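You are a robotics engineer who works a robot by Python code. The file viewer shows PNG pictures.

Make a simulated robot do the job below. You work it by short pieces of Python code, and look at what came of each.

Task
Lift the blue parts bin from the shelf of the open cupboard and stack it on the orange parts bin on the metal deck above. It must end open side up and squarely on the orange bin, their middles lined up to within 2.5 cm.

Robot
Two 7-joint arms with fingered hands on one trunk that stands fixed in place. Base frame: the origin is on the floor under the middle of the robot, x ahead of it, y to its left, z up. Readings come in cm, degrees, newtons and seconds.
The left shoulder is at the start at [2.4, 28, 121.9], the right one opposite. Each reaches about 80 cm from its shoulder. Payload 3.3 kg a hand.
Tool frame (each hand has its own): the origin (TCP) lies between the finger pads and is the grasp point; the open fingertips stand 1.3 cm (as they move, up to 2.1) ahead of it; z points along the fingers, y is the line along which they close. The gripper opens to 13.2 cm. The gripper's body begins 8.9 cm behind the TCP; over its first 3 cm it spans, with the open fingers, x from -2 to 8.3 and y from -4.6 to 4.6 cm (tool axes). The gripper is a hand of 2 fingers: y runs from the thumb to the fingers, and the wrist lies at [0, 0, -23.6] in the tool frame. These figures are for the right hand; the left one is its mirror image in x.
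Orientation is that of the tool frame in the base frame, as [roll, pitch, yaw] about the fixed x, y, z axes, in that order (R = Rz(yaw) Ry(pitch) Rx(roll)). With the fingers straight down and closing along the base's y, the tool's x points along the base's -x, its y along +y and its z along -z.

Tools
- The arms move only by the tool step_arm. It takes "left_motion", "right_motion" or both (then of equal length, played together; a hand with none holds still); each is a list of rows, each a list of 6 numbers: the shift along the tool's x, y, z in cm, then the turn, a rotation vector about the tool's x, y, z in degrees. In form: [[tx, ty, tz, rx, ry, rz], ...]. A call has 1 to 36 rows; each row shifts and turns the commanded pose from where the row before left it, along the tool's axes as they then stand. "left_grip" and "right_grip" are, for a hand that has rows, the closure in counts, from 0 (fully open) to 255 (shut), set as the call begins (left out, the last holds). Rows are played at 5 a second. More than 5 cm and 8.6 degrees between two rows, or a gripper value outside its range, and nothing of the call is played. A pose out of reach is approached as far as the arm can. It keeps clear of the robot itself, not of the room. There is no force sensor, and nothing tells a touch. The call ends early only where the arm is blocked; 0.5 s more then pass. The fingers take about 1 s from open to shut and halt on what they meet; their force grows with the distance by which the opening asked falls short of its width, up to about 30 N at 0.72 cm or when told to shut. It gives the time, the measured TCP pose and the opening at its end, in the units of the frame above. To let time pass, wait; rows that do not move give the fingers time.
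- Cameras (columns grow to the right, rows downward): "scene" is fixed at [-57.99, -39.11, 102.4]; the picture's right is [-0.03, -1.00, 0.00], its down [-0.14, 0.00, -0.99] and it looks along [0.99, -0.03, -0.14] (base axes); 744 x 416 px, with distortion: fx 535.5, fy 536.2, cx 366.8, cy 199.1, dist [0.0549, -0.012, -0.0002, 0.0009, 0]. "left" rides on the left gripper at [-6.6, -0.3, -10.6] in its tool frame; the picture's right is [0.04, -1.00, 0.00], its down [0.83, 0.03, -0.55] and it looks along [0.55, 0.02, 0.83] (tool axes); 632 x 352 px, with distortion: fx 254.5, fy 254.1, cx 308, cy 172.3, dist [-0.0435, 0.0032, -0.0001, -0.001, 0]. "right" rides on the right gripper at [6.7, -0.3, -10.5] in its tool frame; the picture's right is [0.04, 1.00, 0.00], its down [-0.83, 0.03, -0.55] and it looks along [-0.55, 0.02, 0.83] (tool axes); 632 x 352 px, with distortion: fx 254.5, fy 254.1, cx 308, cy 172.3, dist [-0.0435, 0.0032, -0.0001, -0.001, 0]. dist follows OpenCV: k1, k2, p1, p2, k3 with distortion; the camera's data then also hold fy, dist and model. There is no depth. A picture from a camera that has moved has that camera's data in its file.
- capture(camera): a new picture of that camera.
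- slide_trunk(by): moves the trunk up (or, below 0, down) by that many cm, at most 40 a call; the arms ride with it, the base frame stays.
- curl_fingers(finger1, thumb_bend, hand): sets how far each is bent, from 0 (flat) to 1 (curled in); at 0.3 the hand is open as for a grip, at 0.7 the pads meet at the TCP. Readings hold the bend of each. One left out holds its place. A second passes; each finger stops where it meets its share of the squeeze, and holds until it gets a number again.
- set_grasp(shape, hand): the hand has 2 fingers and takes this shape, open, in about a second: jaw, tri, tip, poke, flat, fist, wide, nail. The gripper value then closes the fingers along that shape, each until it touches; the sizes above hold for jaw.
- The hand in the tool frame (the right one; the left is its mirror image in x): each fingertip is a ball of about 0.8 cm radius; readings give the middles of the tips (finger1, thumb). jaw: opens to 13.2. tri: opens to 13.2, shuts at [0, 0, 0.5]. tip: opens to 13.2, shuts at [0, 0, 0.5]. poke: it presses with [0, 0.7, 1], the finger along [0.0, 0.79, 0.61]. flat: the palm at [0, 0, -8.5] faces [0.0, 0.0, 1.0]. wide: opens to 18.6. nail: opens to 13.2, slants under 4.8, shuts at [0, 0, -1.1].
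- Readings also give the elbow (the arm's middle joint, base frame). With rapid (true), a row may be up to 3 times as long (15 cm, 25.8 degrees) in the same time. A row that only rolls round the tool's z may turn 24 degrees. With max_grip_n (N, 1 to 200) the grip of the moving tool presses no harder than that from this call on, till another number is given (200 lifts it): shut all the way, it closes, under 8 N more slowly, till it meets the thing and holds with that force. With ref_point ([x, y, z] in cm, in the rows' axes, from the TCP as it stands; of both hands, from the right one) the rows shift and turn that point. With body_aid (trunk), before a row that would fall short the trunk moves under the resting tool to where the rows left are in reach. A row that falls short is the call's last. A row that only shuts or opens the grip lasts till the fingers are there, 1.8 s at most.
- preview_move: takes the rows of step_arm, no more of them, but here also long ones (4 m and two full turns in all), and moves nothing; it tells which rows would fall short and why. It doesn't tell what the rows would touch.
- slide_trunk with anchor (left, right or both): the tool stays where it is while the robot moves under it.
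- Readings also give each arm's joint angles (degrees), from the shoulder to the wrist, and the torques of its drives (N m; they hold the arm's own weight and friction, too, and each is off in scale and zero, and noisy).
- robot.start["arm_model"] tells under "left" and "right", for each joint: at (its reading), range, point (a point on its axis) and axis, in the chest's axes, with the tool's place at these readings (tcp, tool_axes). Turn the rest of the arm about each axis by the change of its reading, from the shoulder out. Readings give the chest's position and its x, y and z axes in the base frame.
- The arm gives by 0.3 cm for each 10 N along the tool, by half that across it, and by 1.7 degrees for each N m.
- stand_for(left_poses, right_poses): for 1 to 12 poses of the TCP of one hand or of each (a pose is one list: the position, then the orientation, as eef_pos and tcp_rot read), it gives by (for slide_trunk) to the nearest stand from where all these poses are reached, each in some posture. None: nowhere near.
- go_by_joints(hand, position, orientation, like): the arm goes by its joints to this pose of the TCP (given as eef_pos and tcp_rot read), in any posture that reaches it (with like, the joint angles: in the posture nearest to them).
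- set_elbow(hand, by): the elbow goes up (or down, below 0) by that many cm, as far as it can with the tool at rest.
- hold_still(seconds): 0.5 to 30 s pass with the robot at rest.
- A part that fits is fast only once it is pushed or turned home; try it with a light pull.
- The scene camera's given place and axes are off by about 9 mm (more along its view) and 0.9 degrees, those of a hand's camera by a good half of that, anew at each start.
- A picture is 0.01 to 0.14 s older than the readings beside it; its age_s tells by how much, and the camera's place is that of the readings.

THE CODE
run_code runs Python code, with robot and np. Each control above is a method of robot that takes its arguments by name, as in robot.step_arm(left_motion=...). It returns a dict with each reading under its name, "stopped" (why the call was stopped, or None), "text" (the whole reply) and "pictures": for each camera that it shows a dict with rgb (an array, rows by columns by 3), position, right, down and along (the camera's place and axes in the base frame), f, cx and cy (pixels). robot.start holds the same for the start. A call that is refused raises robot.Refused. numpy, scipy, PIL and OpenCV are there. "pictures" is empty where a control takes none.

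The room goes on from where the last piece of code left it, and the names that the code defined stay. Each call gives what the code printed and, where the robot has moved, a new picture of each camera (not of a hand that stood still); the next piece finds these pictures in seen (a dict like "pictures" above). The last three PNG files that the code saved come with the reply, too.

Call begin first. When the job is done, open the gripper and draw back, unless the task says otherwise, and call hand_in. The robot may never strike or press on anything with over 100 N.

Request:
begin()

```text
The code runs in /workdir/runs/start0.
t: 0.0
left_eef_pos: [28.36, -1.58, 110.67]
left_tcp_rot: [180.0, -0.1, -180.0]
left_finger_gap: 13.21
left_shape: jaw
left_bend: [0.3, 0.3]
left_fingertips: [[0.03, 7.39, 0.57], [-0.01, -7.45, 0.48]]
left_joint angles: [138.5, -10.9, -98.1, 90.6, -69.7, 45.9, -73.3]
left_joint torques: [8.57, 5.54, 3.92, -3.73, 0.01, 0.06, -0.08]
left_elbow: [21.57, 19.76, 142.15]
right_eef_pos: [44.55, -17.43, 96.66]
right_tcp_rot: [180.0, -0.1, 180.0]
right_finger_gap: 13.19
right_shape: jaw
right_bend: [0.3, 0.3]
right_fingertips: [[-0.01, 7.34, 0.61], [0.07, -7.36, 0.57]]
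right_joint angles: [107.9, 13.9, -106.9, 79.1, -80.5, 18.2, 64.4]
right_joint torques: [15.85, 0.38, 4.41, -1.94, -0.1, -0.09, 0.07]
right_elbow: [30.36, -32.47, 129.15]
trunk travel left (down, up): [-50.0, 26.1]
chest position: [0.9, -0.16, 121.74]
chest axes: [[0.9997, 0.0, -0.0235], [0.0, 1.0, 0.001], [0.0235, -0.001, 0.9997]]
at 0 s; pictures: scene, right, left
```

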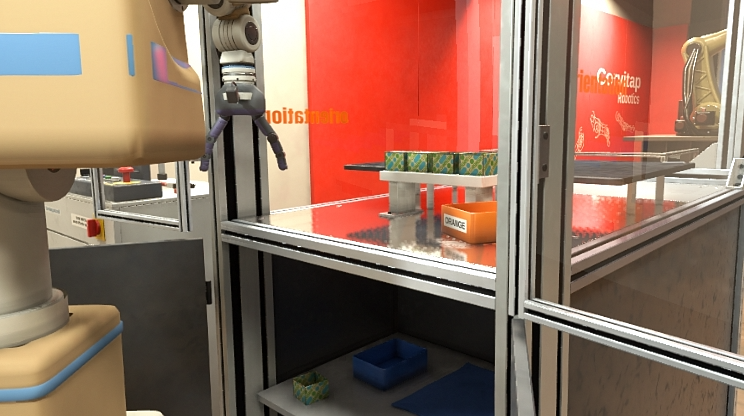

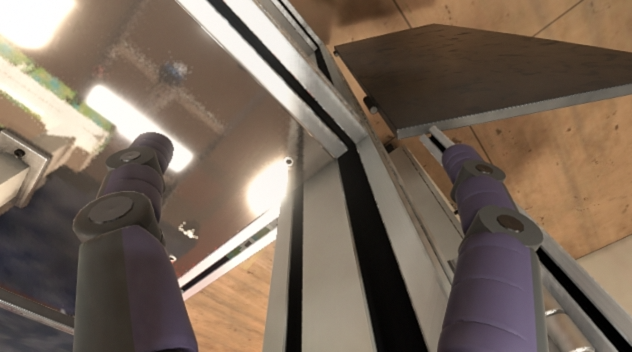

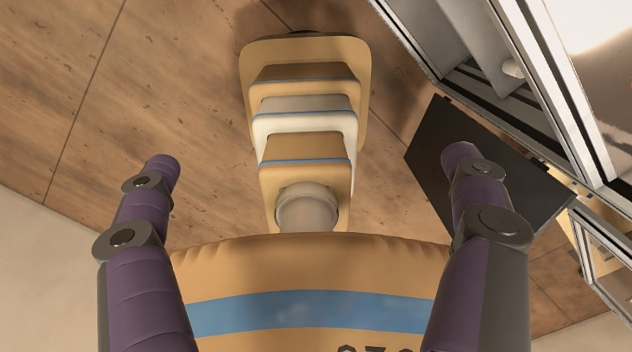

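```python
import numpy as np, cv2
from PIL import Image
S=robot.start
print(S.keys())
for k,p in S['pictures'].items():
    print(k,{a:(b if a!='rgb' else b.shape) for a,b in p.items()})
print(S['arm_model'])
im=S['pictures']['scene']['rgb']
Image.fromarray(im).resize((1488,832),Image.LANCZOS).save('s0.png')
Image.fromarray(im[300:416,240:540]).resize((1500,580),Image.LANCZOS).save('s1.png')
Image.fromarray(im[130:300,330:560]).resize((1380,1020),Image.LANCZOS).save('s2.png')
```

```text
dict_keys(['stopped', 'text', 't', 'left_eef_pos', 'left_tcp_rot', 'left_finger_gap', 'left_shape', 'left_bend', 'left_fingertips', 'left_joint angles', 'left_joint torques', 'left_elbow', 'right_eef_pos', 'right_tcp_rot', 'right_finger_gap', 'right_shape', 'right_bend', 'right_fingertips', 'right_joint angles', 'right_joint torques', 'right_elbow', 'trunk travel left (down, up)', 'chest position', 'chest axes', 'pictures', 'arm_model'])
scene {'position': array([-57.99, -39.11, 102.4 ]), 'right': array([-0.0261, -0.9997,  0.    ]), 'down': array([-0.135 ,  0.0035, -0.9908]), 'along': array([ 0.9905, -0.0258, -0.135 ]), 'f': 535.5, 'cx': 366.8, 'cy': 199.1, 'fy': 536.2, 'dist': array([ 0.0549, -0.012 , -0.0002,  0.0009,  0.    ]), 'model': 'radial', 'age_s': 0.068, 'rgb': (416, 744, 3)}
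right {'position': array([ 37.91, -17.84, 107.  ]), 'right': array([-0.0386,  0.9993,  0.0011]), 'down': array([0.833 , 0.0317, 0.5523]), 'along': array([ 0.5518,  0.0222, -0.8337]), 'f': 254.5, 'cx': 308.0, 'cy': 172.3, 'fy': 254.1, 'dist': array([-0.0435,  0.0032, -0.0001, -0.001 ,  0.    ]), 'model': 'radial', 'age_s': 0.021, 'rgb': (352, 632, 3)}
left {'position': array([ 35.01,  -1.89, 121.29]), 'right': array([-4.050e-02, -9.992e-01,  5.000e-04]), 'down': array([-0.8323,  0.034 ,  0.5532]), 'along': array([-0.5527,  0.022 , -0.8331]), 'f': 254.5, 'cx': 308.0, 'cy': 172.3, 'fy': 254.1, 'dist': array([-0.0435,  0.0032, -0.0001, -0.001 ,  0.    ]), 'model': 'radial', 'age_s': 0.022, 'rgb': (352, 632, 3)}
{'left': {'at': [138.49, -10.93, -98.06, 90.62, -69.74, 45.87, -73.28], 'range': [[-66.0, 170.0], [-23.0, 147.0], [-147.0, 147.0], [2.0, 144.0], [-84.0, 84.0], [-115.0, 115.0], [-172.0, 172.0]], 'point': [[1.53, 21.53, 0.07], [1.53, 28.14, 0.06], [7.19, 26.49, 6.51], [20.35, 19.88, 20.89], [21.67, 0.11, 18.21], [26.67, -1.36, 13.41], [26.81, -1.37, 7.91]], 'axis': [[0.0, -1.0, 0.001], [-0.7514, 0.0006, 0.6599], [-0.6479, 0.1889, -0.7379], [0.7615, 0.137, -0.6335], [-0.6477, 0.1994, -0.7353], [0.2877, 0.9577, 0.0064], [-0.0264, 0.0013, 0.9997]], 'slides': [False, False, False, False, False, False, False], 'tcp': [27.29, -1.39, -10.21], 'tool_axes': [[-0.9997, 0.0001, -0.0264], [0.0001, 1.0, -0.0013], [0.0264, -0.0013, -0.9997]]}, 'right': {'at': [107.91, 13.89, -106.9, 79.09, -80.55, 18.25, 64.35], 'range': [[-66.0, 170.0], [-23.0, 147.0], [-147.0, 147.0], [2.0, 144.0], [-84.0, 84.0], [-115.0, 115.0], [-172.0, 172.0]], 'point': [[1.53, -21.3, 0.11], [1.53, -27.91, 0.12], [9.59, -30.0, 2.76], [29.27, -32.26, 8.34], [41.13, -16.26, 6.42], [43.3, -17.23, -0.24], [43.44, -17.24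, -5.74]], 'axis': [[0.0, -1.0, 0.001], [0.3112, -0.0009, -0.9503], [0.9226, -0.2397, 0.3023], [-0.2315, 0.2831, 0.9307], [0.8475, -0.4111, 0.3358], [0.4332, 0.9012, 0.0101], [0.026, -0.0013, -0.9997]], 'slides': [False, False, False, False, False, False, False], 'tcp': [43.92, -17.26, -23.87], 'tool_axes': [[-0.9997, 0.0006, -0.026], [0.0006, 1.0, -0.0013], [0.026, -0.0013, -0.9997]]}}
at 0 s; pictures: s0.png, s1.png, s2.png
```

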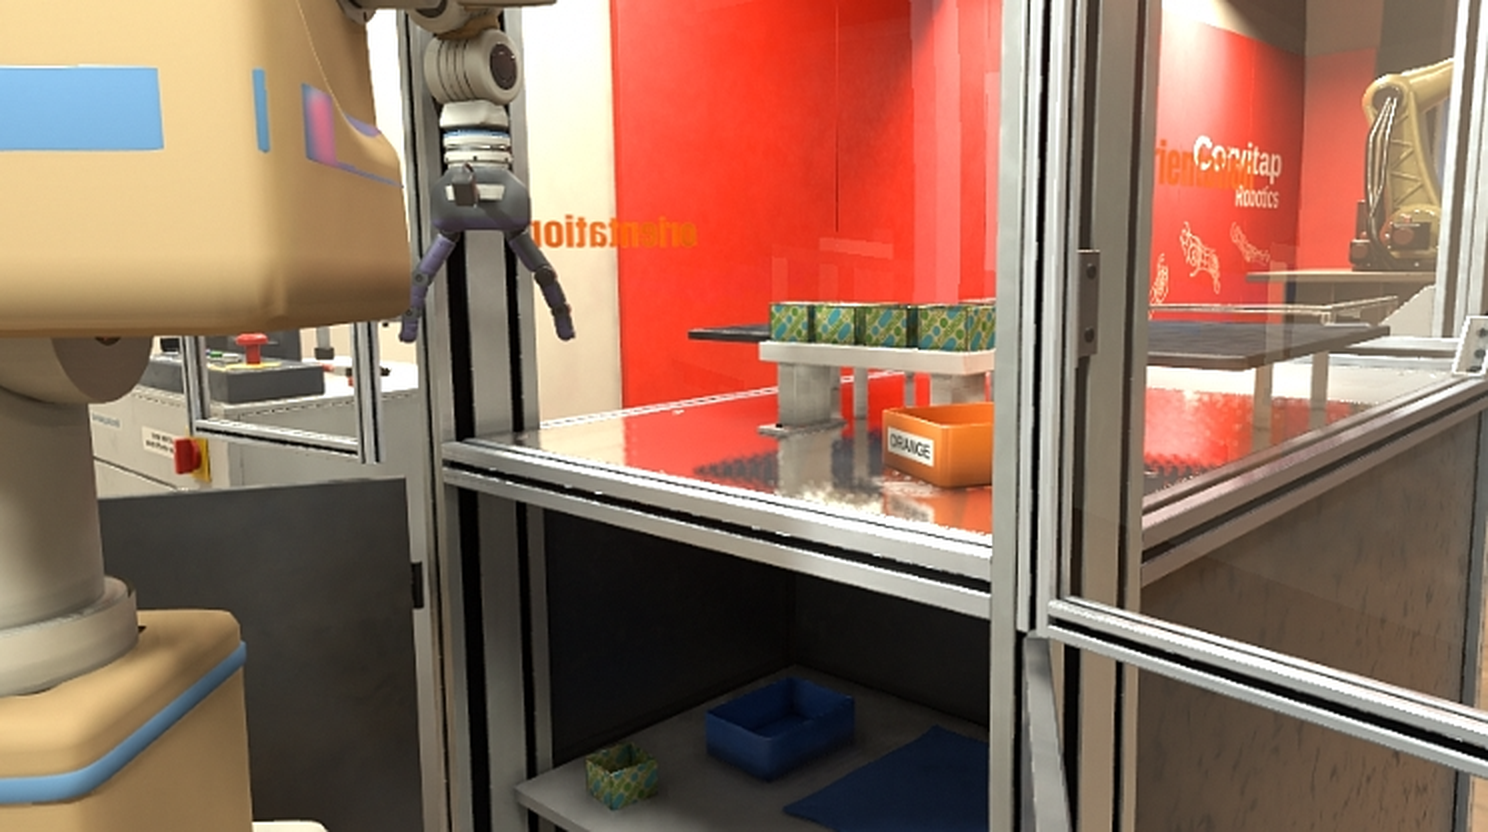

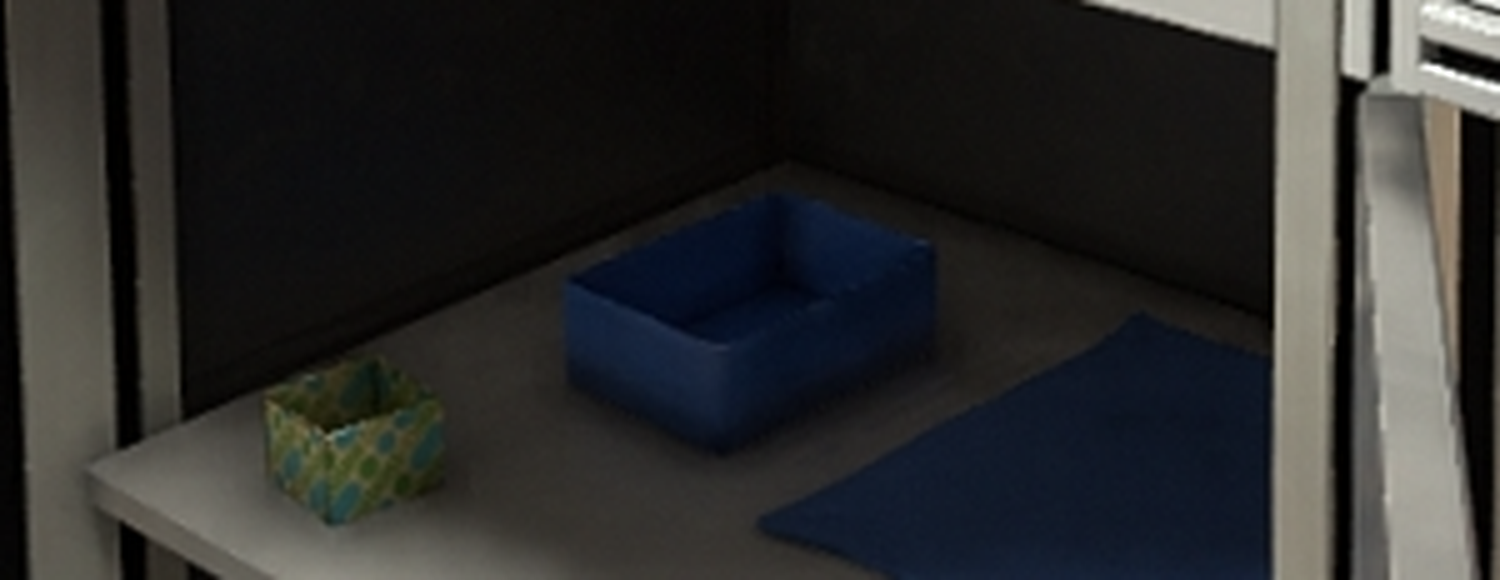

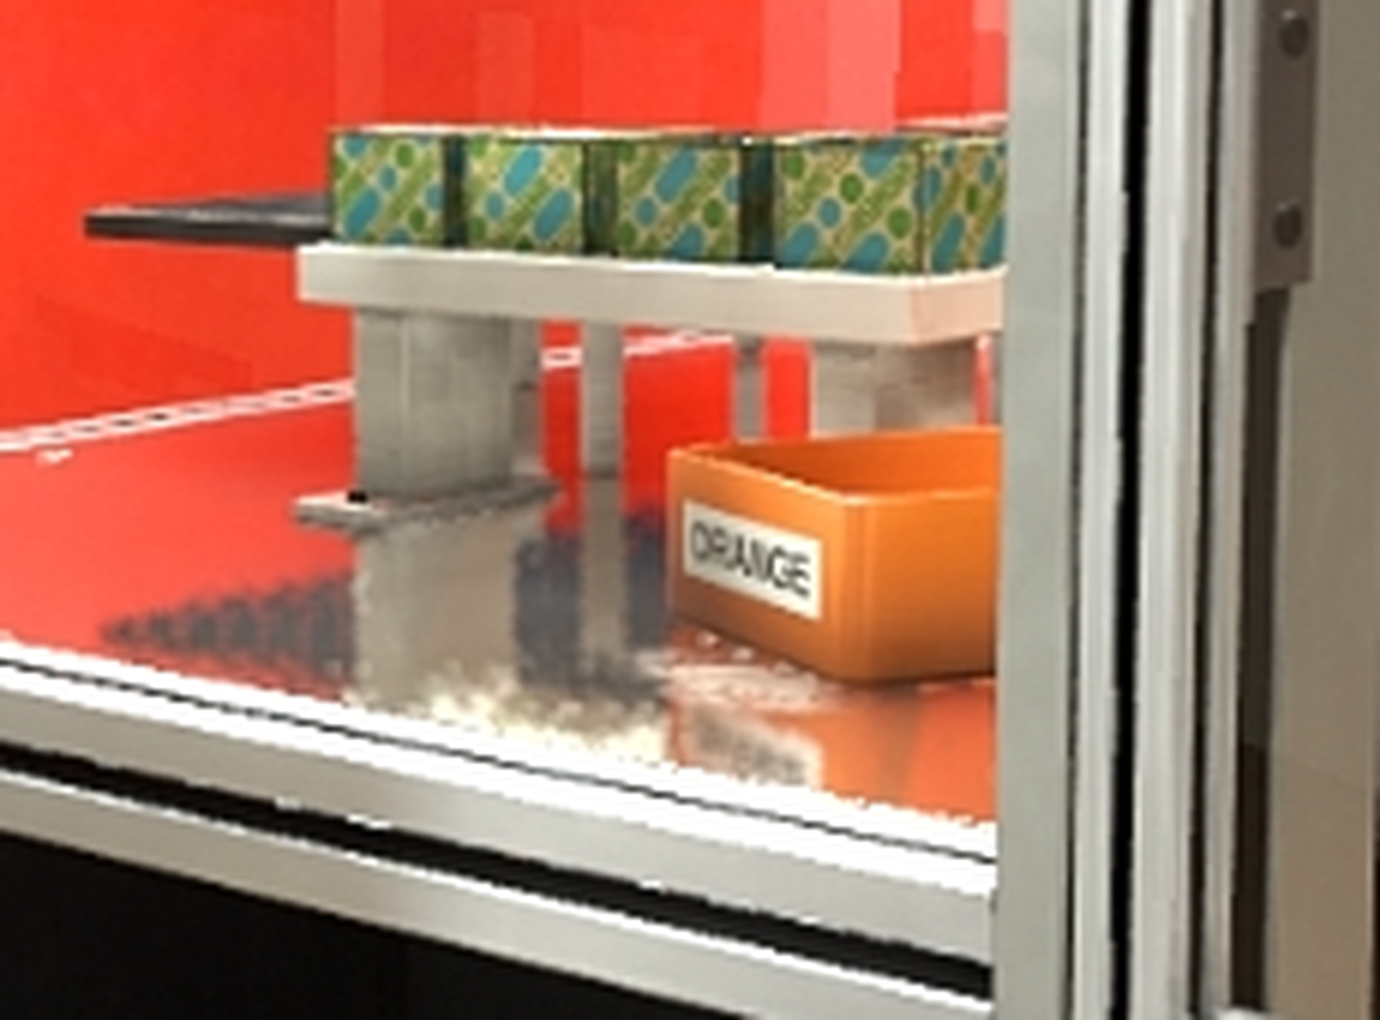

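```python
from scipy.spatial.transform import Rotation as Rot
def Kof(p): return np.array([[p['f'],0,p['cx']],[0,p.get('fy',p['f']),p['cy']],[0,0,1.]])
def Rof(p): return np.array([p['right'],p['down'],p['along']]).T
def ray(p,u,v):
    x=cv2.undistortPoints(np.array([[[u,v]]],float),Kof(p),np.array(p['dist'],float))[0,0]
    d=Rof(p)@np.array([x[0],x[1],1.]); return np.array(p['position'],float),d/np.linalg.norm(d)
def proj(p,P):
    P=np.atleast_2d(np.array(P,float)); Q=(P-p['position'])@Rof(p)
    uv,_=cv2.projectPoints(Q,np.zeros(3),np.zeros(3),Kof(p),np.array(p['dist'],float)); return uv[:,0,:]
def onz(p,u,v,z):
    o,d=ray(p,u,v); return o+d*(z-o[2])/d[2]
def tri(obs):
    A=np.zeros((3,3));b=np.zeros(3);rs=[ray(*o) for o in obs]
    for o,d in rs:
        M=np.eye(3)-np.outer(d,d);A+=M;b+=M@o
    P=np.linalg.solve(A,b)
    return P,[round(float(np.linalg.norm(np.cross(P-o,d))),2) for o,d in rs]
def crop(p,box,s,name,gamma=1.0,grid=20):
    im=p['rgb'] if isinstance(p,dict) else p
    x0,y0,x1,y1=box
    c=im[y0:y1,x0:x1].astype(float)/255
    c=(c**gamma*255).astype(np.uint8)
    c=cv2.resize(c,None,fx=s,fy=s,interpolation=cv2.INTER_CUBIC)
    if grid:
        for x in range((x0//grid+1)*grid,x1,grid):
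            X=int((x-x0+.5)*s); cv2.line(c,(X,0),(X,8),(255,255,0),1); cv2.putText(c,str(x),(X-12,20),0,0.4,(255,255,0),1)
        for y in range((y0//grid+1)*grid,y1,grid):
            Y=int((y-y0+.5)*s); cv2.line(c,(0,Y),(8,Y),(255,255,0),1); cv2.putText(c,str(y),(10,Y+4),0,0.4,(255,255,0),1)
    Image.fromarray(c).save(name); return c
np.set_printoptions(precision=2,suppress=True)
P0=S['pictures']
crop(P0['right'],(0,0,632,352),2.4,'a.png',0.8)
crop(P0['left'],(330,0,632,352),3.5,'b.png',0.8)
crop(P0['scene'],(150,170,600,416),3.4,'c.png',0.6)
```

```text
at 0 s; pictures: a.png, b.png, c.png
```

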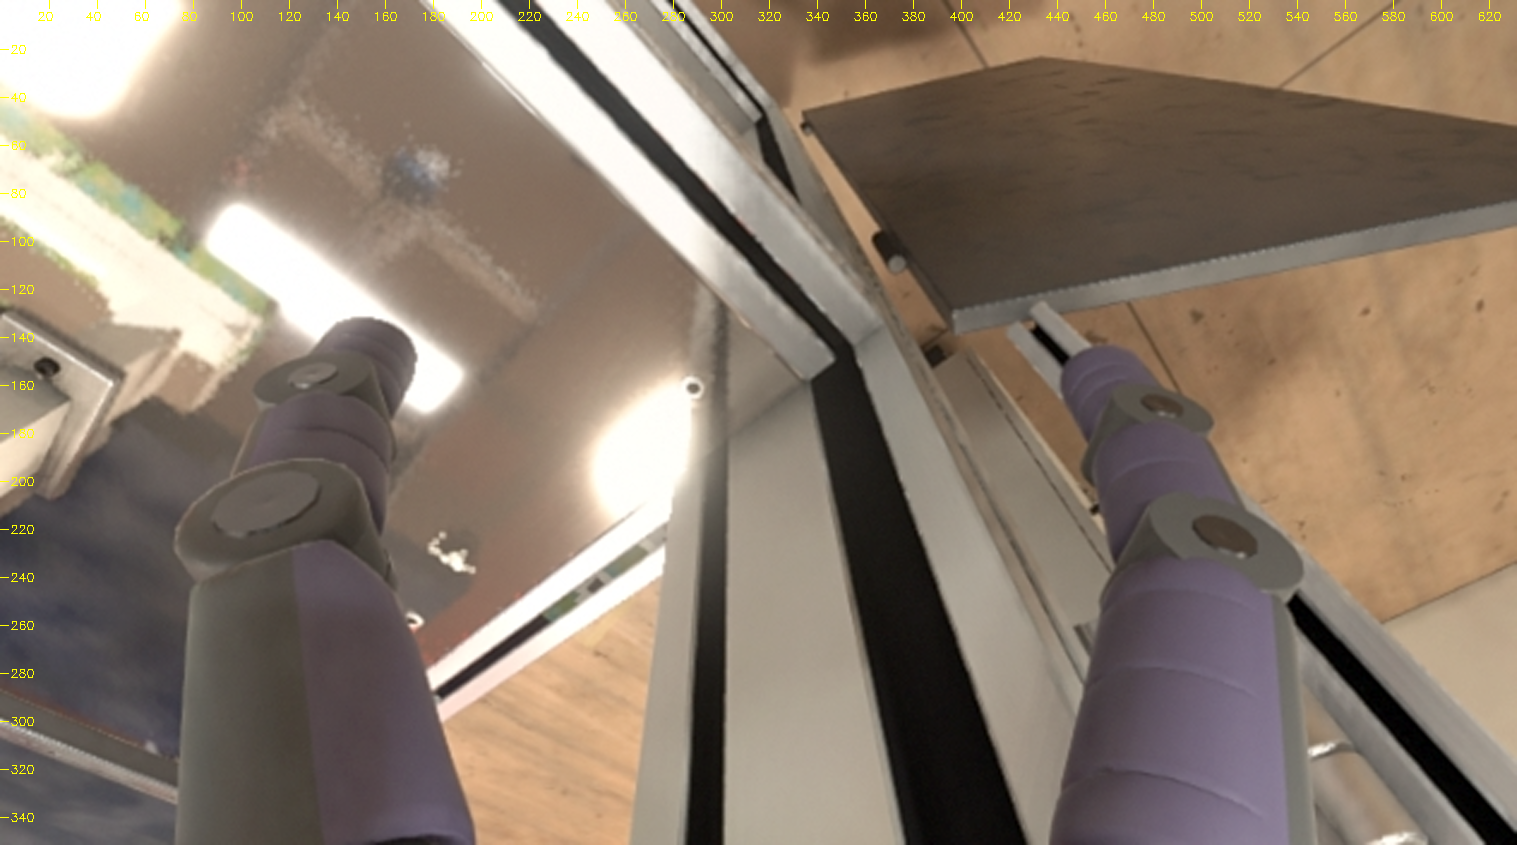

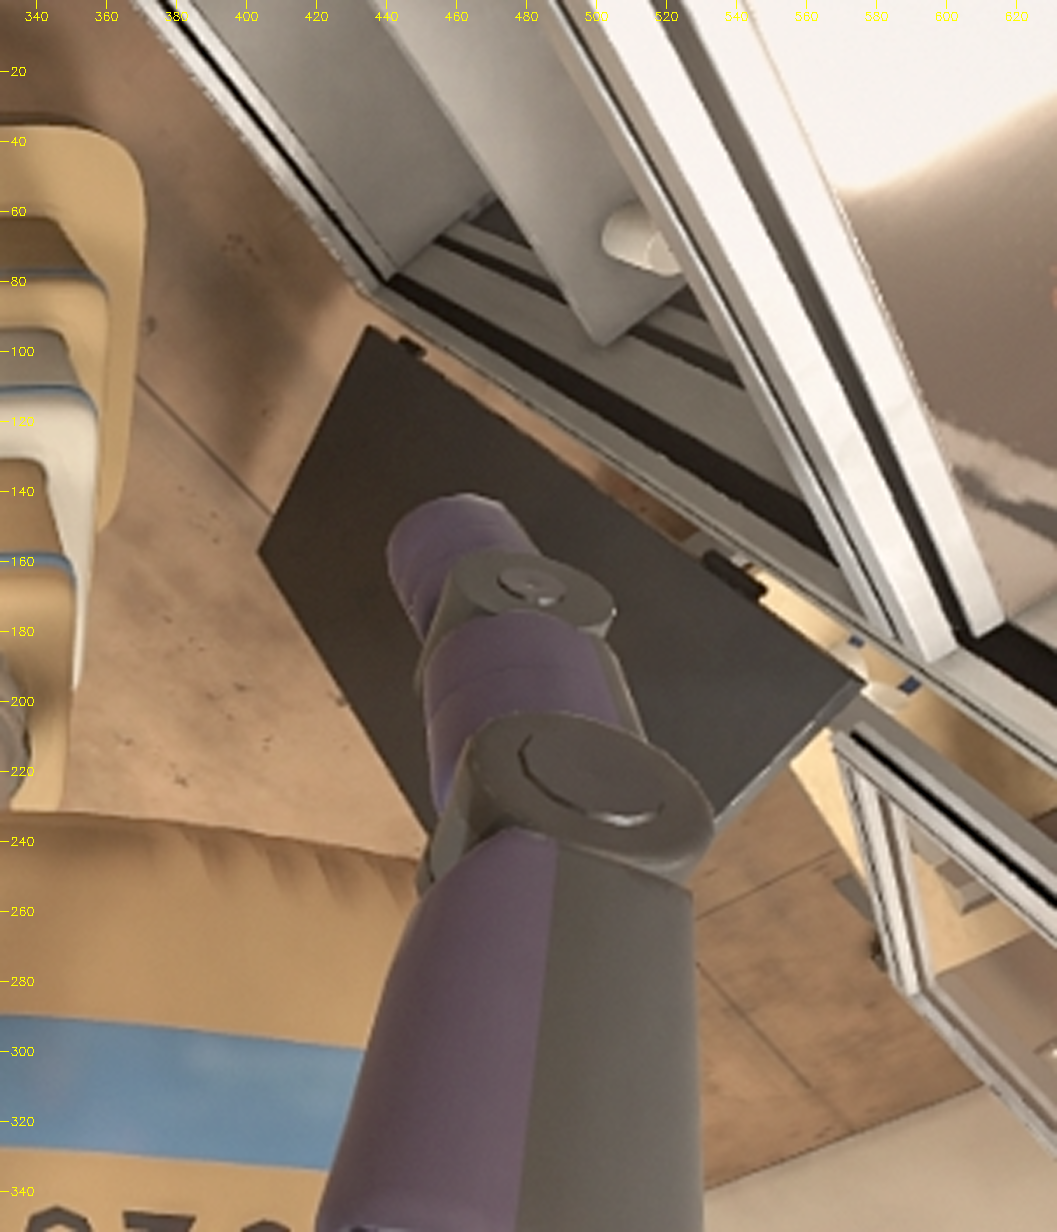

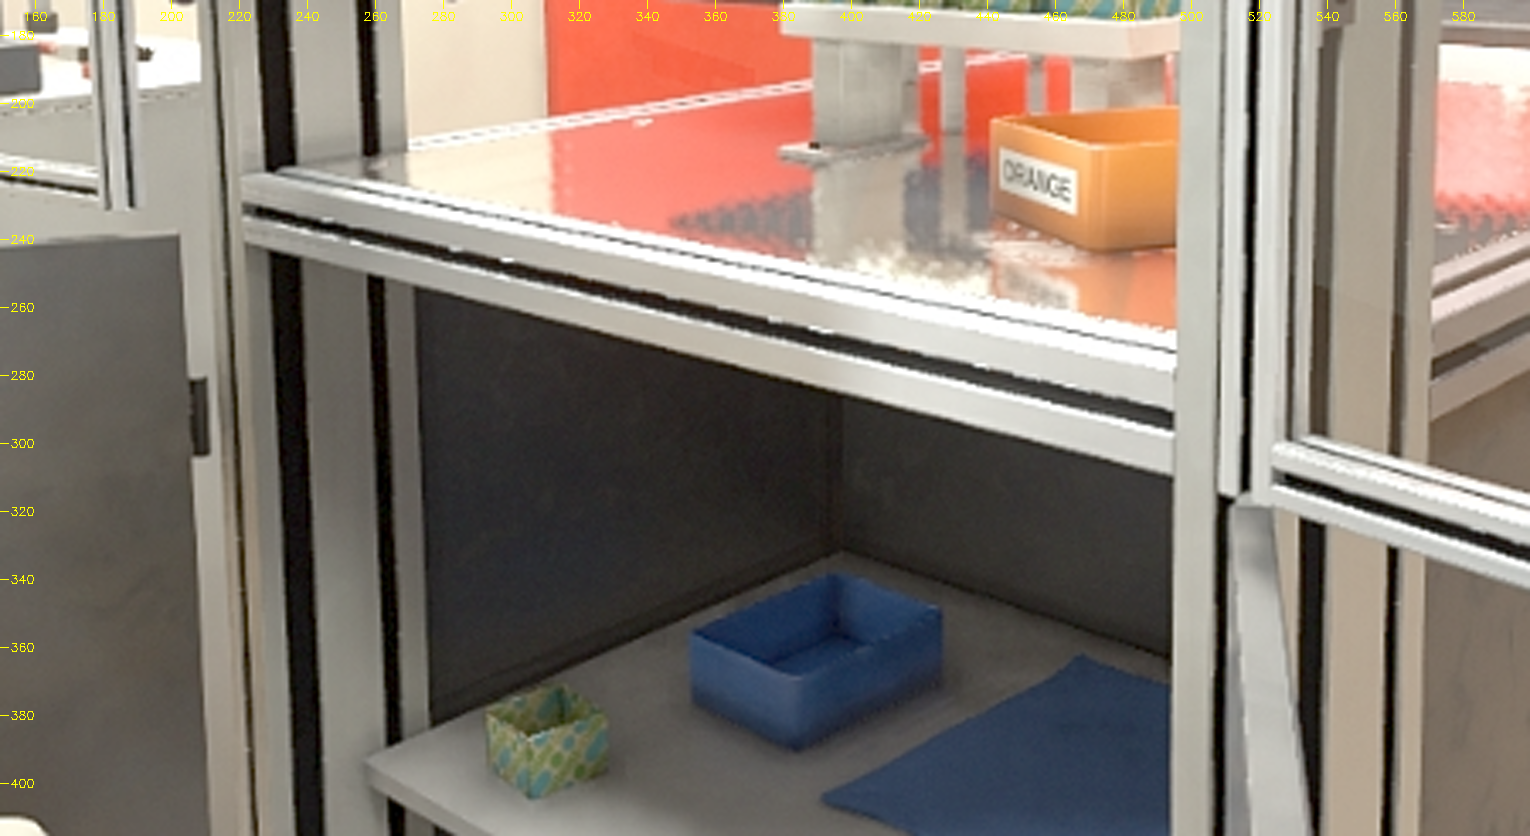

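```python
sc,rc,lc=P0['scene'],P0['right'],P0['left']
print('rail L front top',tri([(sc,221,222),(rc,367,136)]))
print('door L top hinge',tri([(sc,203,239),(rc,397,129)]))
print('door R top hinge',tri([(sc,514,319),(lc,577,194)]))
print('stand foot',tri([(sc,379,214),(rc,50,156)]))
for z in [80,82,84,86]:
    print(z,'railL',onz(rc,367,136,z),onz(rc,222,0,z),'railR',onz(lc,595,189,z),onz(lc,502,0,z),'scene',onz(sc,221,222,z),onz(sc,495,278,z))
```

```text
rail L front top (array([ 48.95, -11.99,  83.38]), [0.62, 0.62])
door L top hinge (array([49.5 , -7.95, 79.94]), [0.83, 0.83])
door R top hinge (array([  0.47, -57.57,  80.9 ]), [0.34, 0.34])
stand foot (array([ 51.77, -44.57,  84.39]), [0.1, 0.1])
80 railL [ 50.44 -10.44  80.  ] [ 37.61 -25.49  80.  ] railR [  0.71 -62.96  80.  ] [ 35.25 -28.92  80.  ] scene [67.4  -8.06 80.  ] [ 19.13 -60.18  80.  ]
82 railL [ 49.51 -10.98  82.  ] [ 37.63 -24.93  82.  ] railR [  2.37 -60.    82.  ] [ 35.24 -27.61  82.  ] scene [ 56.21 -10.83  82.  ] [ 12.25 -58.29  82.  ]
84 railL [ 48.58 -11.53  84.  ] [ 37.65 -24.36  84.  ] railR [  4.03 -57.04  84.  ] [ 35.22 -26.3   84.  ] scene [ 45.01 -13.6   84.  ] [  5.36 -56.41  84.  ]
86 railL [ 47.65 -12.08  86.  ] [ 37.67 -23.79  86.  ] railR [  5.69 -54.08  86.  ] [ 35.21 -24.99  86.  ] scene [ 33.82 -16.37  86.  ] [ -1.53 -54.53  86.  ]
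at 0 s; pictures: none, as the robot has not moved
```

```python
c45=np.sqrt(.5)
U=np.array([c45,c45,0]);N=np.array([c45,-c45,0]);Z=np.array([0,0,1.])
def cab(P): P=np.array(P,float); return np.array([P@N,P@U,P[2]])   # n (into), u (left), z  right-handed
def base(n,u,z): return n*N+u*U+z*Z
def onu(p,a,b,u):
    o,d=ray(p,a,b); return o+d*(u-o@U)/(d@U)
def onn(p,a,b,n):
    o,d=ray(p,a,b); return o+d*(n-o@N)/(d@N)
print('shelf L corner',cab(onu(sc,258,393,26.5)))
print('shelf R corner',cab(onu(lc,502,97,-37.5)))
print('rail bottom',cab(onn(sc,222,241,42.7)),cab(onn(sc,494,309,42.7)),cab(onn(sc,494,278,42.7)))
for z in [46,48,50]:
    print(z,'blue bottom',[cab(onz(sc,*q,z)) for q in [(353,376),(384,391),(427,368)]])
    print('  green',[cab(onz(sc,*q,z)) for q in [(293,395),(306,404),(328,396)]],'back corner',cab(onz(sc,397,332,z)),'cloth',cab(onz(sc,391,404,z)),cab(onz(sc,468,362,z)))
for z in [82.5,83.5]:
    print('orange',[cab(onz(sc,*q,z)) for q in [(441,233),(473,244),(496,242)]])
    print('stand foot',cab(onz(sc,379,217,z)))
print(cab(S['right_eef_pos']),cab(S['left_eef_pos']),cab(S['right_elbow']))
```

```text
shelf L corner [51.85 26.5  43.71]
shelf R corner [ 50.62 -37.5   43.2 ]
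rail bottom [42.7  24.17 79.77] [ 42.7  -36.65  80.47] [ 42.7  -36.53  84.29]
46 blue bottom [array([68.64, 13.51, 46.  ]), array([68.33,  3.8 , 46.  ]), array([83.53,  3.8 , 46.  ])]
  green [array([53.84, 16.66, 46.  ]), array([53.34, 11.82, 46.  ]), array([58.62, 10.95, 46.  ])] back corner [95.53 23.2  46.  ] cloth [65.3  -0.81 46.  ] [92.99 -1.33 46.  ]
48 blue bottom [array([65.73, 10.6 , 48.  ]), array([65.44,  1.23, 48.  ]), array([80.09,  1.23, 48.  ])]
  green [array([51.46, 13.63, 48.  ]), array([50.98,  8.97, 48.  ]), array([56.07,  8.12, 48.  ])] back corner [91.67 19.94 48.  ] cloth [62.51 -3.22 48.  ] [89.22 -3.72 48.  ]
50 blue bottom [array([62.82,  7.68, 50.  ]), array([62.54, -1.34, 50.  ]), array([76.66, -1.34, 50.  ])]
  green [array([49.08, 10.61, 50.  ]), array([48.61,  6.11, 50.  ]), array([53.51,  5.3 , 50.  ])] back corner [87.81 16.68 50.  ] cloth [59.72 -5.62 50.  ] [85.45 -6.11 50.  ]
orange [array([ 68.01, -10.64,  82.5 ]), array([ 64.02, -20.13,  82.5 ]), array([ 68.14, -22.12,  82.5 ])]
stand foot [73.21  9.78 82.5 ]
orange [array([ 63.92, -13.56,  83.5 ]), array([ 60.13, -22.57,  83.5 ]), array([ 64.05, -24.46,  83.5 ])]
stand foot [68.86  5.84 83.5 ]
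[43.83 19.18 96.66] [ 21.17  18.94 110.67] [ 44.43  -1.49 129.15]
at 0 s; pictures: none, as the robot has not moved
```

```python
AM=S['arm_model']
state={'r':S}
def upd(r):
    state['r']=r; return r
def chestT(r=None):
    r=r or state['r']; return np.array(r['chest position'],float),np.array(r['chest axes'],float).T
def fk(hand,q,cp=None,cR=None):
    m=AM[hand]
    if cp is None: cp,cR=chestT()
    R=np.eye(3);t=np.zeros(3);pts=[]
    for i in range(7):
        p=np.array(m['point'][i]);a=np.array(m['axis'][i]);a=a/np.linalg.norm(a)
        pts.append(R@p+t)
        Ri=Rot.from_rotvec(a*np.radians(q[i]-m['at'][i])).as_matrix()
        t=R@(p-Ri@p)+t;R=R@Ri
    tcp=R@np.array(m['tcp'])+t;Rt=R@np.array(m['tool_axes']).T
    return cR@tcp+cp,cR@Rt,np.array(pts)@cR.T+cp
def pose(hand='right',r=None):
    r=r or state['r']; return np.array(r[hand+'_eef_pos'],float),Rot.from_euler('xyz',r[hand+'_tcp_rot'],degrees=True).as_matrix()
def eul(R): return Rot.from_matrix(R).as_euler('xyz',degrees=True)
def rows_to(p0,R0,p1,R1,step=3.0,ang=6.0,n=None):
    rv=Rot.from_matrix(R0.T@R1).as_rotvec()
    n=n or max(1,int(np.ceil(max(np.linalg.norm(p1-p0)/step,np.degrees(np.linalg.norm(rv))/ang))))
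    rows=[];R=R0.copy();dR=Rot.from_rotvec(rv/n).as_matrix()
    for i in range(n):
        rows.append([float(x) for x in list(R.T@(p1-p0)/n)+list(np.degrees(rv/n))]);R=R@dR
    return rows
def toolR(yaw,pitch,top=True):
    # yaw: heading from N toward U (deg); pitch: fingers below horizontal; top: camera on the upper/far side
    h=np.cos(np.radians(yaw))*N+np.sin(np.radians(yaw))*U
    z=np.cos(np.radians(pitch))*h-np.sin(np.radians(pitch))*Z
    x=np.sin(np.radians(pitch))*h+np.cos(np.radians(pitch))*Z
    if not top: x=-x
    return np.array([x,np.cross(z,x),z]).T
def show(r=None,hand='right'):
    r=r or state['r']; p,R=pose(hand,r)
    print('stopped',r.get('stopped'),'t',r['t'],'tcp',p,'cab',cab(p),'rot',r[hand+'_tcp_rot'],'gap',r[hand+'_finger_gap'])
    print('  q',r[hand+'_joint angles'],'elbow cab',cab(r[hand+'_elbow']),'wrist cab',cab(p-23.6*R[:,2]),'chest',r['chest position'],r['trunk travel left (down, up)'])
p,R,pts=fk('right',S['right_joint angles']);print(p,eul(R),pts)
p0,R0=pose()
pv=robot.preview_move(right_motion=rows_to(p0,R0,base(46,2,106),toolR(-20,90,False)))
print(pv)
print('door L',onz(rc,397,129,80),onz(rc,632,82,80),onz(rc,435,23,8),onz(rc,334,46,8))
print('door R',onz(lc,577,194,80.5),onz(lc,533,233,80.5),onz(lc,435,92,8),onz(lc,403,157,8))
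```

```text
[ 44.27 -17.39  96.82] [180.     0.2  179.93] [[  2.43 -21.46 121.79]
 [  2.43 -28.07 121.8 ]
 [ 10.55 -30.16 124.24]
 [ 30.36 -32.43 129.35]
 [ 42.17 -16.43 127.17]
 [ 44.18 -17.39 120.46]
 [ 44.2  -17.39 114.96]]
{'stopped': None, 'text': 'every row is in reach\nright fingertips at the last pose, as now bent (base frame): [[40.5, -27.9, 105.6], [27.1, -34.2, 105.6]]', 'every row is in reach': '', 'right fingertips at the last pose, as now bent (base frame)': [[40.5, -27.9, 105.6], [27.1, -34.2, 105.6]], 'pictures': {}}
door L [49.41 -7.11 80.  ] [42.49 18.16 80.  ] [40.37 25.97  8.  ] [49.41 -8.06  8.  ]
door R [ -0.06 -58.7   80.5 ] [-11.75 -54.09  80.5 ] [  0.71 -57.51   8.  ] [-32.65 -48.41   8.  ]
at 0 s; pictures: scene
```

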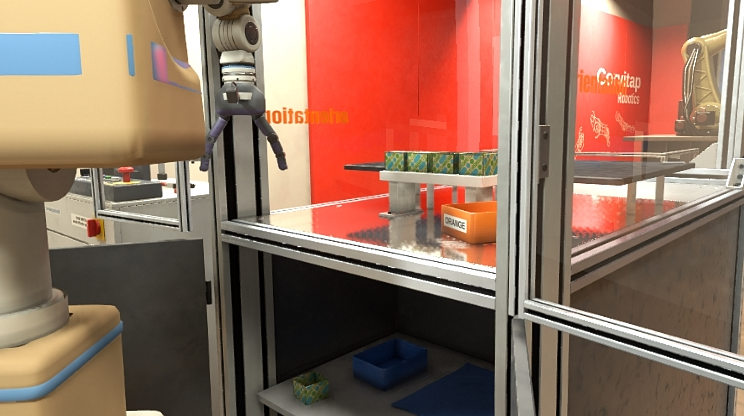

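```python
from scipy.optimize import least_squares
LIM={h:np.array(AM[h]['range']) for h in AM}
def ik(hand,p,R,q0,cp=None,cR=None,elb=None,w=0.002):
    q0=np.clip(np.array(q0,float),LIM[hand][:,0]+.1,LIM[hand][:,1]-.1)
    def f(q):
        pp,RR,pts=fk(hand,q,cp,cR)
        e=[pp-p,30*Rot.from_matrix(RR@R.T).as_rotvec(),w*(q-q0)]
        if elb is not None: e.append(0.02*(pts[3]-elb))
        return np.concatenate(e)
    s=least_squares(f,q0,bounds=(LIM[hand][:,0],LIM[hand][:,1]),max_nfev=60)
    pp,RR,pts=fk(hand,s.x,cp,cR)
    return s.x,np.linalg.norm(s.fun[:6]),pts
import time
def allik(hand,p,R,cp=None,cR=None,n=16,seed=0):
    rg=np.random.default_rng(seed);out=[]
    for i in range(n):
        q0=rg.uniform(LIM[hand][:,0],LIM[hand][:,1])*0.8
        q,e,pts=ik(hand,p,R,q0,cp,cR)
        if e<0.2: out.append((q,pts))
    out.sort(key=lambda a:a[1][3][2])
    for q,pts in out: print('  q',np.round(q),'elbow',cab(pts[3]),'margin',round(float(np.min(np.minimum(q-LIM[hand][:,0],LIM[hand][:,1]-q)))))
    return out
t=time.time()
cp,cR=chestT()
print('look down'); allik('right',base(46,2,106),toolR(-20,90,False),n=10)
print('look top'); allik('right',base(56,-8,106),toolR(-15,35,True),n=10)
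print('place'); allik('right',base(68,-19,93),toolR(-20,35,True),n=10)
print('grasp'); allik('right',base(79,12,48),toolR(0,30,True),cp-50*Z,cR,n=10)
print(time.time()-t)
print(robot.stand_for(right_poses=[list(base(79,12,48))+list(eul(toolR(0,30,True)))]))
```

```text
look down
  q [ 133.   44. -114.  116.  -84.   29.  132.] elbow [ 47.02 -18.86 136.2 ] margin 0
  q [-30. 144.  40. 119. -61.  35. 136.] elbow [ 42.96 -18.76 141.74] margin 3
  q [-27. 147.  34. 119. -55.  36. 137.] elbow [ 41.81 -18.42 142.91] margin 0
look top
place
  q [ 46. -23.  65. 120.  46. -41.  16.] elbow [ 29.69   2.75 102.97] margin 0
  q [ 46. -23.  65. 120.  46. -41.  16.] elbow [ 29.69   2.75 102.98] margin 0
  q [-15.  57.   3. 121.   4. -92. 172.] elbow [ 37.71 -36.52 105.75] margin 0
  q [ 89. -20. 121. 121.   5. -36.  -4.] elbow [ 36.18   7.1  119.39] margin 3
  q [104.  -7. 142. 121. -15. -37. -14.] elbow [ 40.85   3.4  126.34] margin 5
grasp
  q [ 51.  23. -41.  66.  37. -71. 123.] elbow [44.33 -9.33 55.65] margin 44
  q [ 66. -23.  58.  65.  39.  -9.  29.] elbow [33.31  6.58 61.42] margin 0
  q [ 66. -23.  58.  65.  39.  -9.  29.] elbow [33.31  6.58 61.42] margin 0
  q [  73.   35.  -71.   64.  -43.  -68. -146.] elbow [ 49.17 -11.3   64.92] margin 26
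  q [  76.   35.  -76.   63.  -46.  -66. -140.] elbow [ 49.28 -10.87  65.82] margin 32
  q [  85.   32.  -94.   60.  -54.  -57. -122.] elbow [49.25 -9.08 68.98] margin 30
  q [103. -15. 147.  69. -16.   1. -32.] elbow [37.34  6.27 75.25] margin 0
3.478024959564209
{'stopped': None, 'text': 'by: -50.0', 'by': -50.0, 'pictures': {}}
at 0 s; pictures: scene
```

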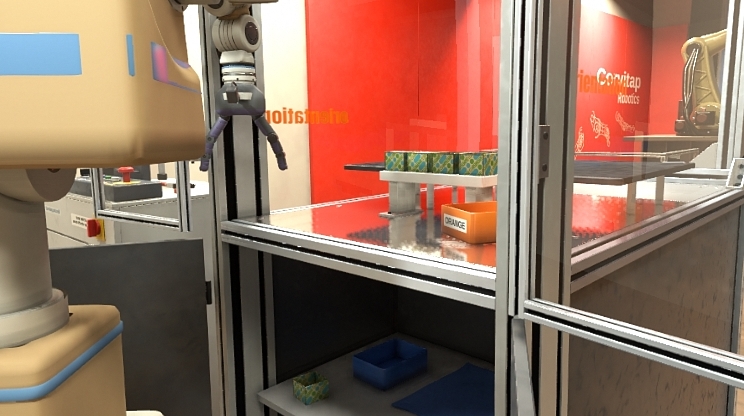

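```python
def go(hand,p1,R1,step=3.0,ang=6.0,grip=None,n=None,**kw):
    p0,R0=pose(hand)
    rows=rows_to(p0,R0,np.array(p1,float),R1,step,ang,n)
    r=None
    for i in range(0,len(rows),36):
        a={hand+'_motion':rows[i:i+36]}
        if grip is not None: a[hand+'_grip']=grip
        r=upd(robot.step_arm(**a,**kw))
        if r['stopped']: break
    show(r,hand); return r
pL,RL=pose('left')
rows=rows_to(pL,RL,np.array([27,20,103.]),RL)+rows_to(np.array([27,20,103.]),RL,np.array([22,42,88.]),RL)
print(robot.preview_move(left_motion=rows)['text'])
r=go('left',[27,20,103],RL)
print(r['text'])
```

```text
left hand would fall short: row 12, 13, 14, 15 (row 12: joint 3, 4 at its end (1 is at the shoulder); short by 1.8 cm and 1.0 degrees; another posture of the arm reaches the last pose; with body_aid the robot looks for a place from which the rows are in reach)
left fingertips at the last pose, as now bent (base frame): [[21.9, 49.5, 87.7], [21.9, 34.6, 87.7]]
stopped None t 2.8 tcp [ 26.79  20.   103.23] cab [  4.8   33.09 103.23] rot [180.0, -0.1, -180.0] gap 13.21
  q [129.9, 30.5, -102.8, 137.2, -70.1, 27.8, -72.2] elbow cab [-12.2   44.99 138.2 ] wrist cab [  4.83  33.11 126.83] chest [0.87, 0.02, 121.88] [-50.0, 26.1]
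t: 2.8
left_eef_pos: [26.79, 20.0, 103.23]
left_tcp_rot: [180.0, -0.1, -180.0]
left_finger_gap: 13.21
left_shape: jaw
left_bend: [0.3, 0.3]
left_fingertips: [[0.03, 7.39, 0.57], [-0.01, -7.45, 0.48]]
left_joint angles: [129.9, 30.5, -102.8, 137.2, -70.1, 27.8, -72.2]
left_joint torques: [9.04, -0.75, 4.65, -2.54, -0.06, 0.13, -0.12]
left_elbow: [23.18, 40.44, 138.2]
right_eef_pos: [44.5, -17.36, 96.66]
right_tcp_rot: [180.0, -0.1, 180.0]
right_finger_gap: 13.19
right_shape: jaw
right_bend: [0.3, 0.3]
right_fingertips: [[-0.01, 7.34, 0.61], [0.07, -7.36, 0.57]]
right_joint angles: [108.0, 13.9, -106.9, 79.0, -80.6, 18.4, 64.3]
right_joint torques: [15.86, 0.59, 3.72, -1.98, -0.1, -0.06, 0.05]
right_elbow: [30.36, -32.47, 129.15]
left joints allow a turn about the tool's z of: [100.0, -240.0]
trunk travel left (down, up): [-50.0, 26.1]
chest position: [0.87, 0.02, 121.88]
chest axes: [[0.9997, 0.0, -0.0236], [0.0, 1.0, -0.0003], [0.0236, 0.0003, 0.9997]]
at 3 s; pictures: scene, left
```

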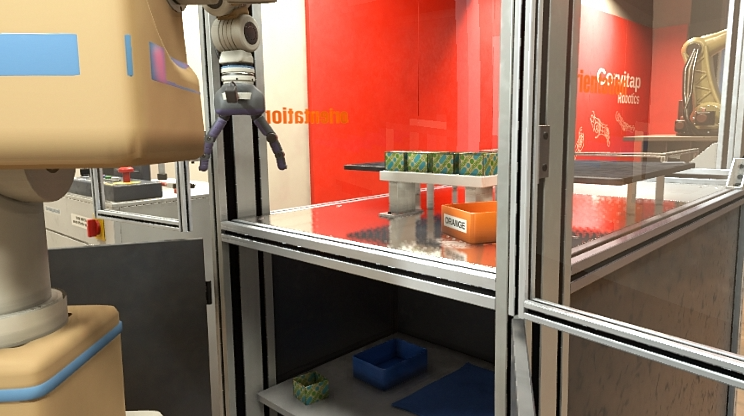

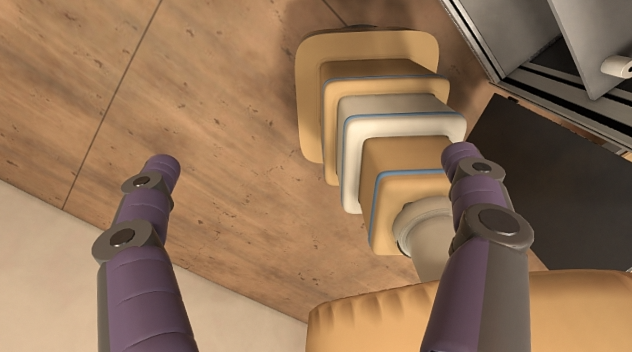

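```python
def rodr(a,th):
    K=np.array([[0,-a[2],a[1]],[a[2],0,-a[0]],[-a[1],a[0],0]])
    return np.eye(3)+np.sin(th)[:,None,None]*K+(1-np.cos(th))[:,None,None]*(K@K)
CR0=np.array(S['chest axes']).T
def fkv(hand,Q,zs,cR=None):
    cR=CR0 if cR is None else cR
    m=AM[hand];Q=np.atleast_2d(Q);n=len(Q)
    R=np.tile(cR,(n,1,1));t=np.zeros((n,3));t[:,0]=0.9;t[:,1]=-0.1;t[:,2]=zs;pts=[]
    for i in range(7):
        p=np.array(m['point'][i]);a=np.array(m['axis'][i]);a=a/np.linalg.norm(a)
        pts.append(R@p+t)
        Ri=rodr(a,np.radians(Q[:,i]-m['at'][i]))
        t=np.einsum('nij,nj->ni',R,p-Ri@p)+t;R=R@Ri
    return R@np.array(m['tcp'])+t,R@np.array(m['tool_axes']).T,np.stack(pts,1)
CB=np.array([N,U,Z])
BOX={'postL':([42,25,0],[52,35.5,220]),'postR':([42,-47,0],[52,-36.5,220]),'deck':([42,-47,79.5],[150,35,84.5]),
     'shelf':([50,-38,41],[100,27,43.8]),'wallL':([42,26.5,0],[150,36,220]),'wallR':([42,-47,0],[150,-38,220]),'stand':([70,-30,83],[150,20,103])}
DOORS={'doorL':([49.5,-8],[40,27],0,81),'doorR':([0.5,-57.6],[-33,-48.3],0,81),'upR':([0,-60],[-25,-85],80,220),'upL':([49,-7],[80,30],80,220)}
def sdbox(P,lo,hi):
    lo=np.array(lo);hi=np.array(hi);d=np.maximum(lo-P,P-hi)
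    return np.linalg.norm(np.maximum(d,0),axis=-1)+np.minimum(d.max(-1),0)
def sddoor(P,a,b,z0,z1):
    a=np.array(a,float);b=np.array(b,float);t=np.clip(((P[...,:2]-a)@(b-a))/((b-a)@(b-a)),0,1)
    dh=np.linalg.norm(P[...,:2]-(a+t[...,None]*(b-a)),axis=-1);dz=np.maximum(np.maximum(z0-P[...,2],P[...,2]-z1),0)
    return np.hypot(dh,dz)-1.2
def spheres(hand,Q,zs,extra=None):
    p,R,pts=fkv(hand,Q,zs);sg=1 if hand=='right' else -1
    L=[];rad=[];nm=[]
    for t in (0.4,0.7,1.0): L.append(pts[:,1]*(1-t)+pts[:,3]*t);rad.append(6.0);nm.append('upper%.1f'%t)
    for t in (0.33,0.66,1.0): L.append(pts[:,3]*(1-t)+pts[:,5]*t);rad.append(5.2);nm.append('fore%.1f'%t)
    T=[([0,0,-17],4.3,'h1'),([0,0,-11],4.6,'h2'),([sg*6.7,0,-11.5],2.8,'cam'),([0,7.4,0.5],1,'f1'),([0,-7.4,0.5],1,'f2'),([0,6.5,-4],1.6,'f1b'),([0,-6.5,-4],1.6,'f2b')]
    for v,r_,n_ in T+(extra or []): L.append(p+R@np.array(v,float));rad.append(r_);nm.append(n_)
    return np.stack(L,1),np.array(rad),nm
def envd(P,rad):
    C=P@CB.T;D={k:sdbox(C,*v)-rad for k,v in BOX.items()}
    D.update({k:sddoor(P,*v)-rad for k,v in DOORS.items()});return D
def bodyd(P,rad,zs):
    Pz=P.copy();Pz[...,2]-=np.reshape(zs,(-1,1))
    d1=sdbox(Pz,[-12,-16,-20],[10,16,30])-4-rad
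    d2=sdbox(Pz,[-12,-11,-130],[11,11,-40])-1-rad
    d=np.minimum(d1,d2);d[:,0]+=5;return d
def clear(hand,Q,zs,extra=None,pr=True):
    Q=np.atleast_2d(Q);P,rad,nm=spheres(hand,Q,zs,extra);D=envd(P,rad);D['body']=bodyd(P,rad,zs)
    out=[]
    for k,d in D.items():
        i,j=np.unravel_index(np.argmin(d),d.shape);out.append((round(float(d[i,j]),1),k,nm[j],int(i)))
    out.sort()
    if pr: print('  clear',out[:4])
    return out
def ikv(hand,p,R,zs,q0,w=0.002,it=60):
    q=np.array(q0,float);lo,hi=LIM[hand][:,0]+1,LIM[hand][:,1]-1
    for k in range(it):
        Q=np.vstack([q,q+0.01*np.eye(7)]);pp,RR,pts=fkv(hand,Q,zs)
        e=np.hstack([pp-p,30*Rot.from_matrix(RR@R.T).as_rotvec()])
        if np.linalg.norm(e[0])<0.01: break
        J=((e[1:]-e[0])/0.01).T
        dq=-J.T@np.linalg.solve(J@J.T+0.002*np.eye(6),e[0])
        m=((q<=lo+1e-6)&(dq<0))|((q>=hi-1e-6)&(dq>0))
        if m.any():
            J[:,m]=0;dq=-J.T@np.linalg.solve(J@J.T+0.002*np.eye(6),e[0])
        dq*=min(1,25/max(np.abs(dq).max(),1e-9));q=np.clip(q+dq,lo,hi)
    return q,np.linalg.norm(e[0]),pts[0]
def sols(hand,p,R,zs,n=40,extra=None,top=8):
    rg=np.random.default_rng(1);out=[]
    for i in range(n):
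        q,e,pts=ikv(hand,p,R,zs,rg.uniform(LIM[hand][:,0],LIM[hand][:,1])*0.8)
        if e<0.1 and not any(np.abs(q-o[1]).max()<8 for o in out):
            c=clear(hand,q,zs,extra,False);mg=np.min(np.minimum(q-LIM[hand][:,0],LIM[hand][:,1]-q))
            out.append((min(mg,30)+4*min(c[0][0],5),q,pts,c,mg))
    out.sort(key=lambda a:-a[0])
    for s,q,pts,c,mg in out[:top]: print('  q',np.round(q),'elb',np.round(cab(pts[3])),'mg',round(mg),c[:2])
    return [o[1] for o in out]
zs=121.8
clear('right',state['r']['right_joint angles'],zs);clear('left',state['r']['left_joint angles'],zs)
print('left park');sl=sols('left',np.array([27,26,92.]),toolR(-25,10,False),zs)
print('left park2');sl2=sols('left',np.array([30,14,100.]),toolR(-25,0,False),zs)
```

```text
clear [(0.8, 'postL', 'fore1.0', 0), (2.3, 'wallL', 'fore1.0', 0), (3.3, 'upL', 'f1b', 0), (9.2, 'body', 'upper0.4', 0)]
  clear [(7.6, 'body', 'fore1.0', 0), (23.6, 'doorL', 'f1', 0), (25.6, 'upL', 'cam', 0), (30.0, 'wallL', 'cam', 0)]
left park
  q [  41.   85. -103.  110.   19.   44.  136.] elb [-36.  44. 117.] mg 34 [(10.2, 'doorL', 'f1', 0), (10.8, 'body', 'f2', 0)]
  q [ 17.  85. -75. 111.  15.  44. 134.] elb [-37.  43. 117.] mg 33 [(10.2, 'doorL', 'f1', 0), (10.8, 'body', 'f2', 0)]
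  q [-31.  77. -14. 111.  -7.  45. 127.] elb [-39.  40. 114.] mg 33 [(10.2, 'doorL', 'f1', 0), (10.8, 'body', 'f2', 0)]
  q [-31.  59.   8. 109. -42.  42. 115.] elb [-40.  35. 108.] mg 35 [(10.2, 'doorL', 'f1', 0), (10.8, 'body', 'f2', 0)]
  q [ 29.  85. -89. 111.  17.  44. 135.] elb [-37.  44. 117.] mg 33 [(10.2, 'doorL', 'f1', 0), (10.8, 'body', 'f2', 0)]
  q [  56.   84. -119.  110.   22.   44.  137.] elb [-36.  44. 118.] mg 28 [(10.2, 'doorL', 'f1', 0), (10.8, 'body', 'f2', 0)]
  q [-23.  44.  21. 106. -70.  35. 107.] elb [-37.  32. 102.] mg 14 [(10.2, 'doorL', 'f1', 0), (10.8, 'body', 'f2', 0)]
  q [-19.  38.  26. 104. -81.  31. 104.] elb [-35.  31. 100.] mg 3 [(10.2, 'doorL', 'f1', 0), (10.8, 'body', 'f2', 0)]
left park2
  q [-15.  40.   4. 125. -48.  23. 127.] elb [-34.  32. 100.] mg 19 [(7.0, 'body', 'f2b', 0), (17.4, 'doorL', 'f1b', 0)]
  q [-15.  49.  -5. 126. -34.  24. 129.] elb [-35.  35. 102.] mg 18 [(7.1, 'body', 'f2b', 0), (17.4, 'doorL', 'f1b', 0)]
  q [  56.   73. -111.  126.   24.   24.  138.] elb [-31.  47. 115.] mg 18 [(7.1, 'body', 'f2b', 0), (17.4, 'doorL', 'f1b', 0)]
  q [ 45.  74. -98. 126.  20.  25. 137.] elb [-32.  46. 114.] mg 18 [(7.1, 'body', 'f2b', 0), (17.4, 'doorL', 'f1b', 0)]
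  q [-12.  58. -17. 126. -20.  25. 131.] elb [-36.  38. 106.] mg 18 [(7.1, 'body', 'f2b', 0), (17.4, 'doorL', 'f1b', 0)]
  q [ 34.  74. -84. 126.  15.  25. 136.] elb [-33.  45. 113.] mg 18 [(7.1, 'body', 'f2b', 0), (17.4, 'doorL', 'f1b', 0)]
  q [ 21.  74. -68. 126.  10.  25. 136.] elb [-34.  44. 112.] mg 18 [(7.1, 'body', 'f2b', 0), (17.4, 'doorL', 'f1b', 0)]
  q [-12.  25.  16. 124. -69.  20. 124.] elb [-30.  29.  96.] mg 15 [(7.1, 'body', 'f2b', 0), (17.4, 'doorL', 'f1b', 0)]
at 3 s; pictures: none, as the robot has not moved
```

```python
def curq(hand): return np.array(state['r'][hand+'_joint angles'],float)
def curz(): return state['r']['chest position'][2]
def goq(hand,q,minc=2.0,extra=None,dry=False):
    q=np.array(q,float);Q=np.linspace(curq(hand),q,25);c=clear(hand,Q,curz(),extra)
    if dry:
        p,R,pts=fkv(hand,Q,curz());print(np.round(p[::4]));return
    if c[0][0]<minc: print('NOT MOVED');return None
    p,R,_=fk(hand,q)
    r=upd(robot.go_by_joints(hand=hand,position=[float(x) for x in p],orientation=[float(x) for x in eul(R)],like=[float(x) for x in q]))
    show(r,hand);return r
qL=sl[0]
goq('left',qL,dry=True)
r=goq('left',qL,minc=5)
```

```text
clear [(-0.8, 'body', 'f1', 7), (10.3, 'doorL', 'f1', 24), (23.6, 'upL', 'f2', 7), (26.7, 'postL', 'f2', 7)]
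[[ 26.  20. 103.]
 [ 22.  14. 101.]
 [ 21.  10. 102.]
 [ 23.   9. 102.]
 [ 26.  11. 100.]
 [ 28.  18.  96.]
 [ 27.  26.  92.]]
  clear [(-0.8, 'body', 'f1', 7), (10.3, 'doorL', 'f1', 24), (23.6, 'upL', 'f2', 7), (26.7, 'postL', 'f2', 7)]
NOT MOVED
at 3 s; pictures: none, as the robot has not moved
```

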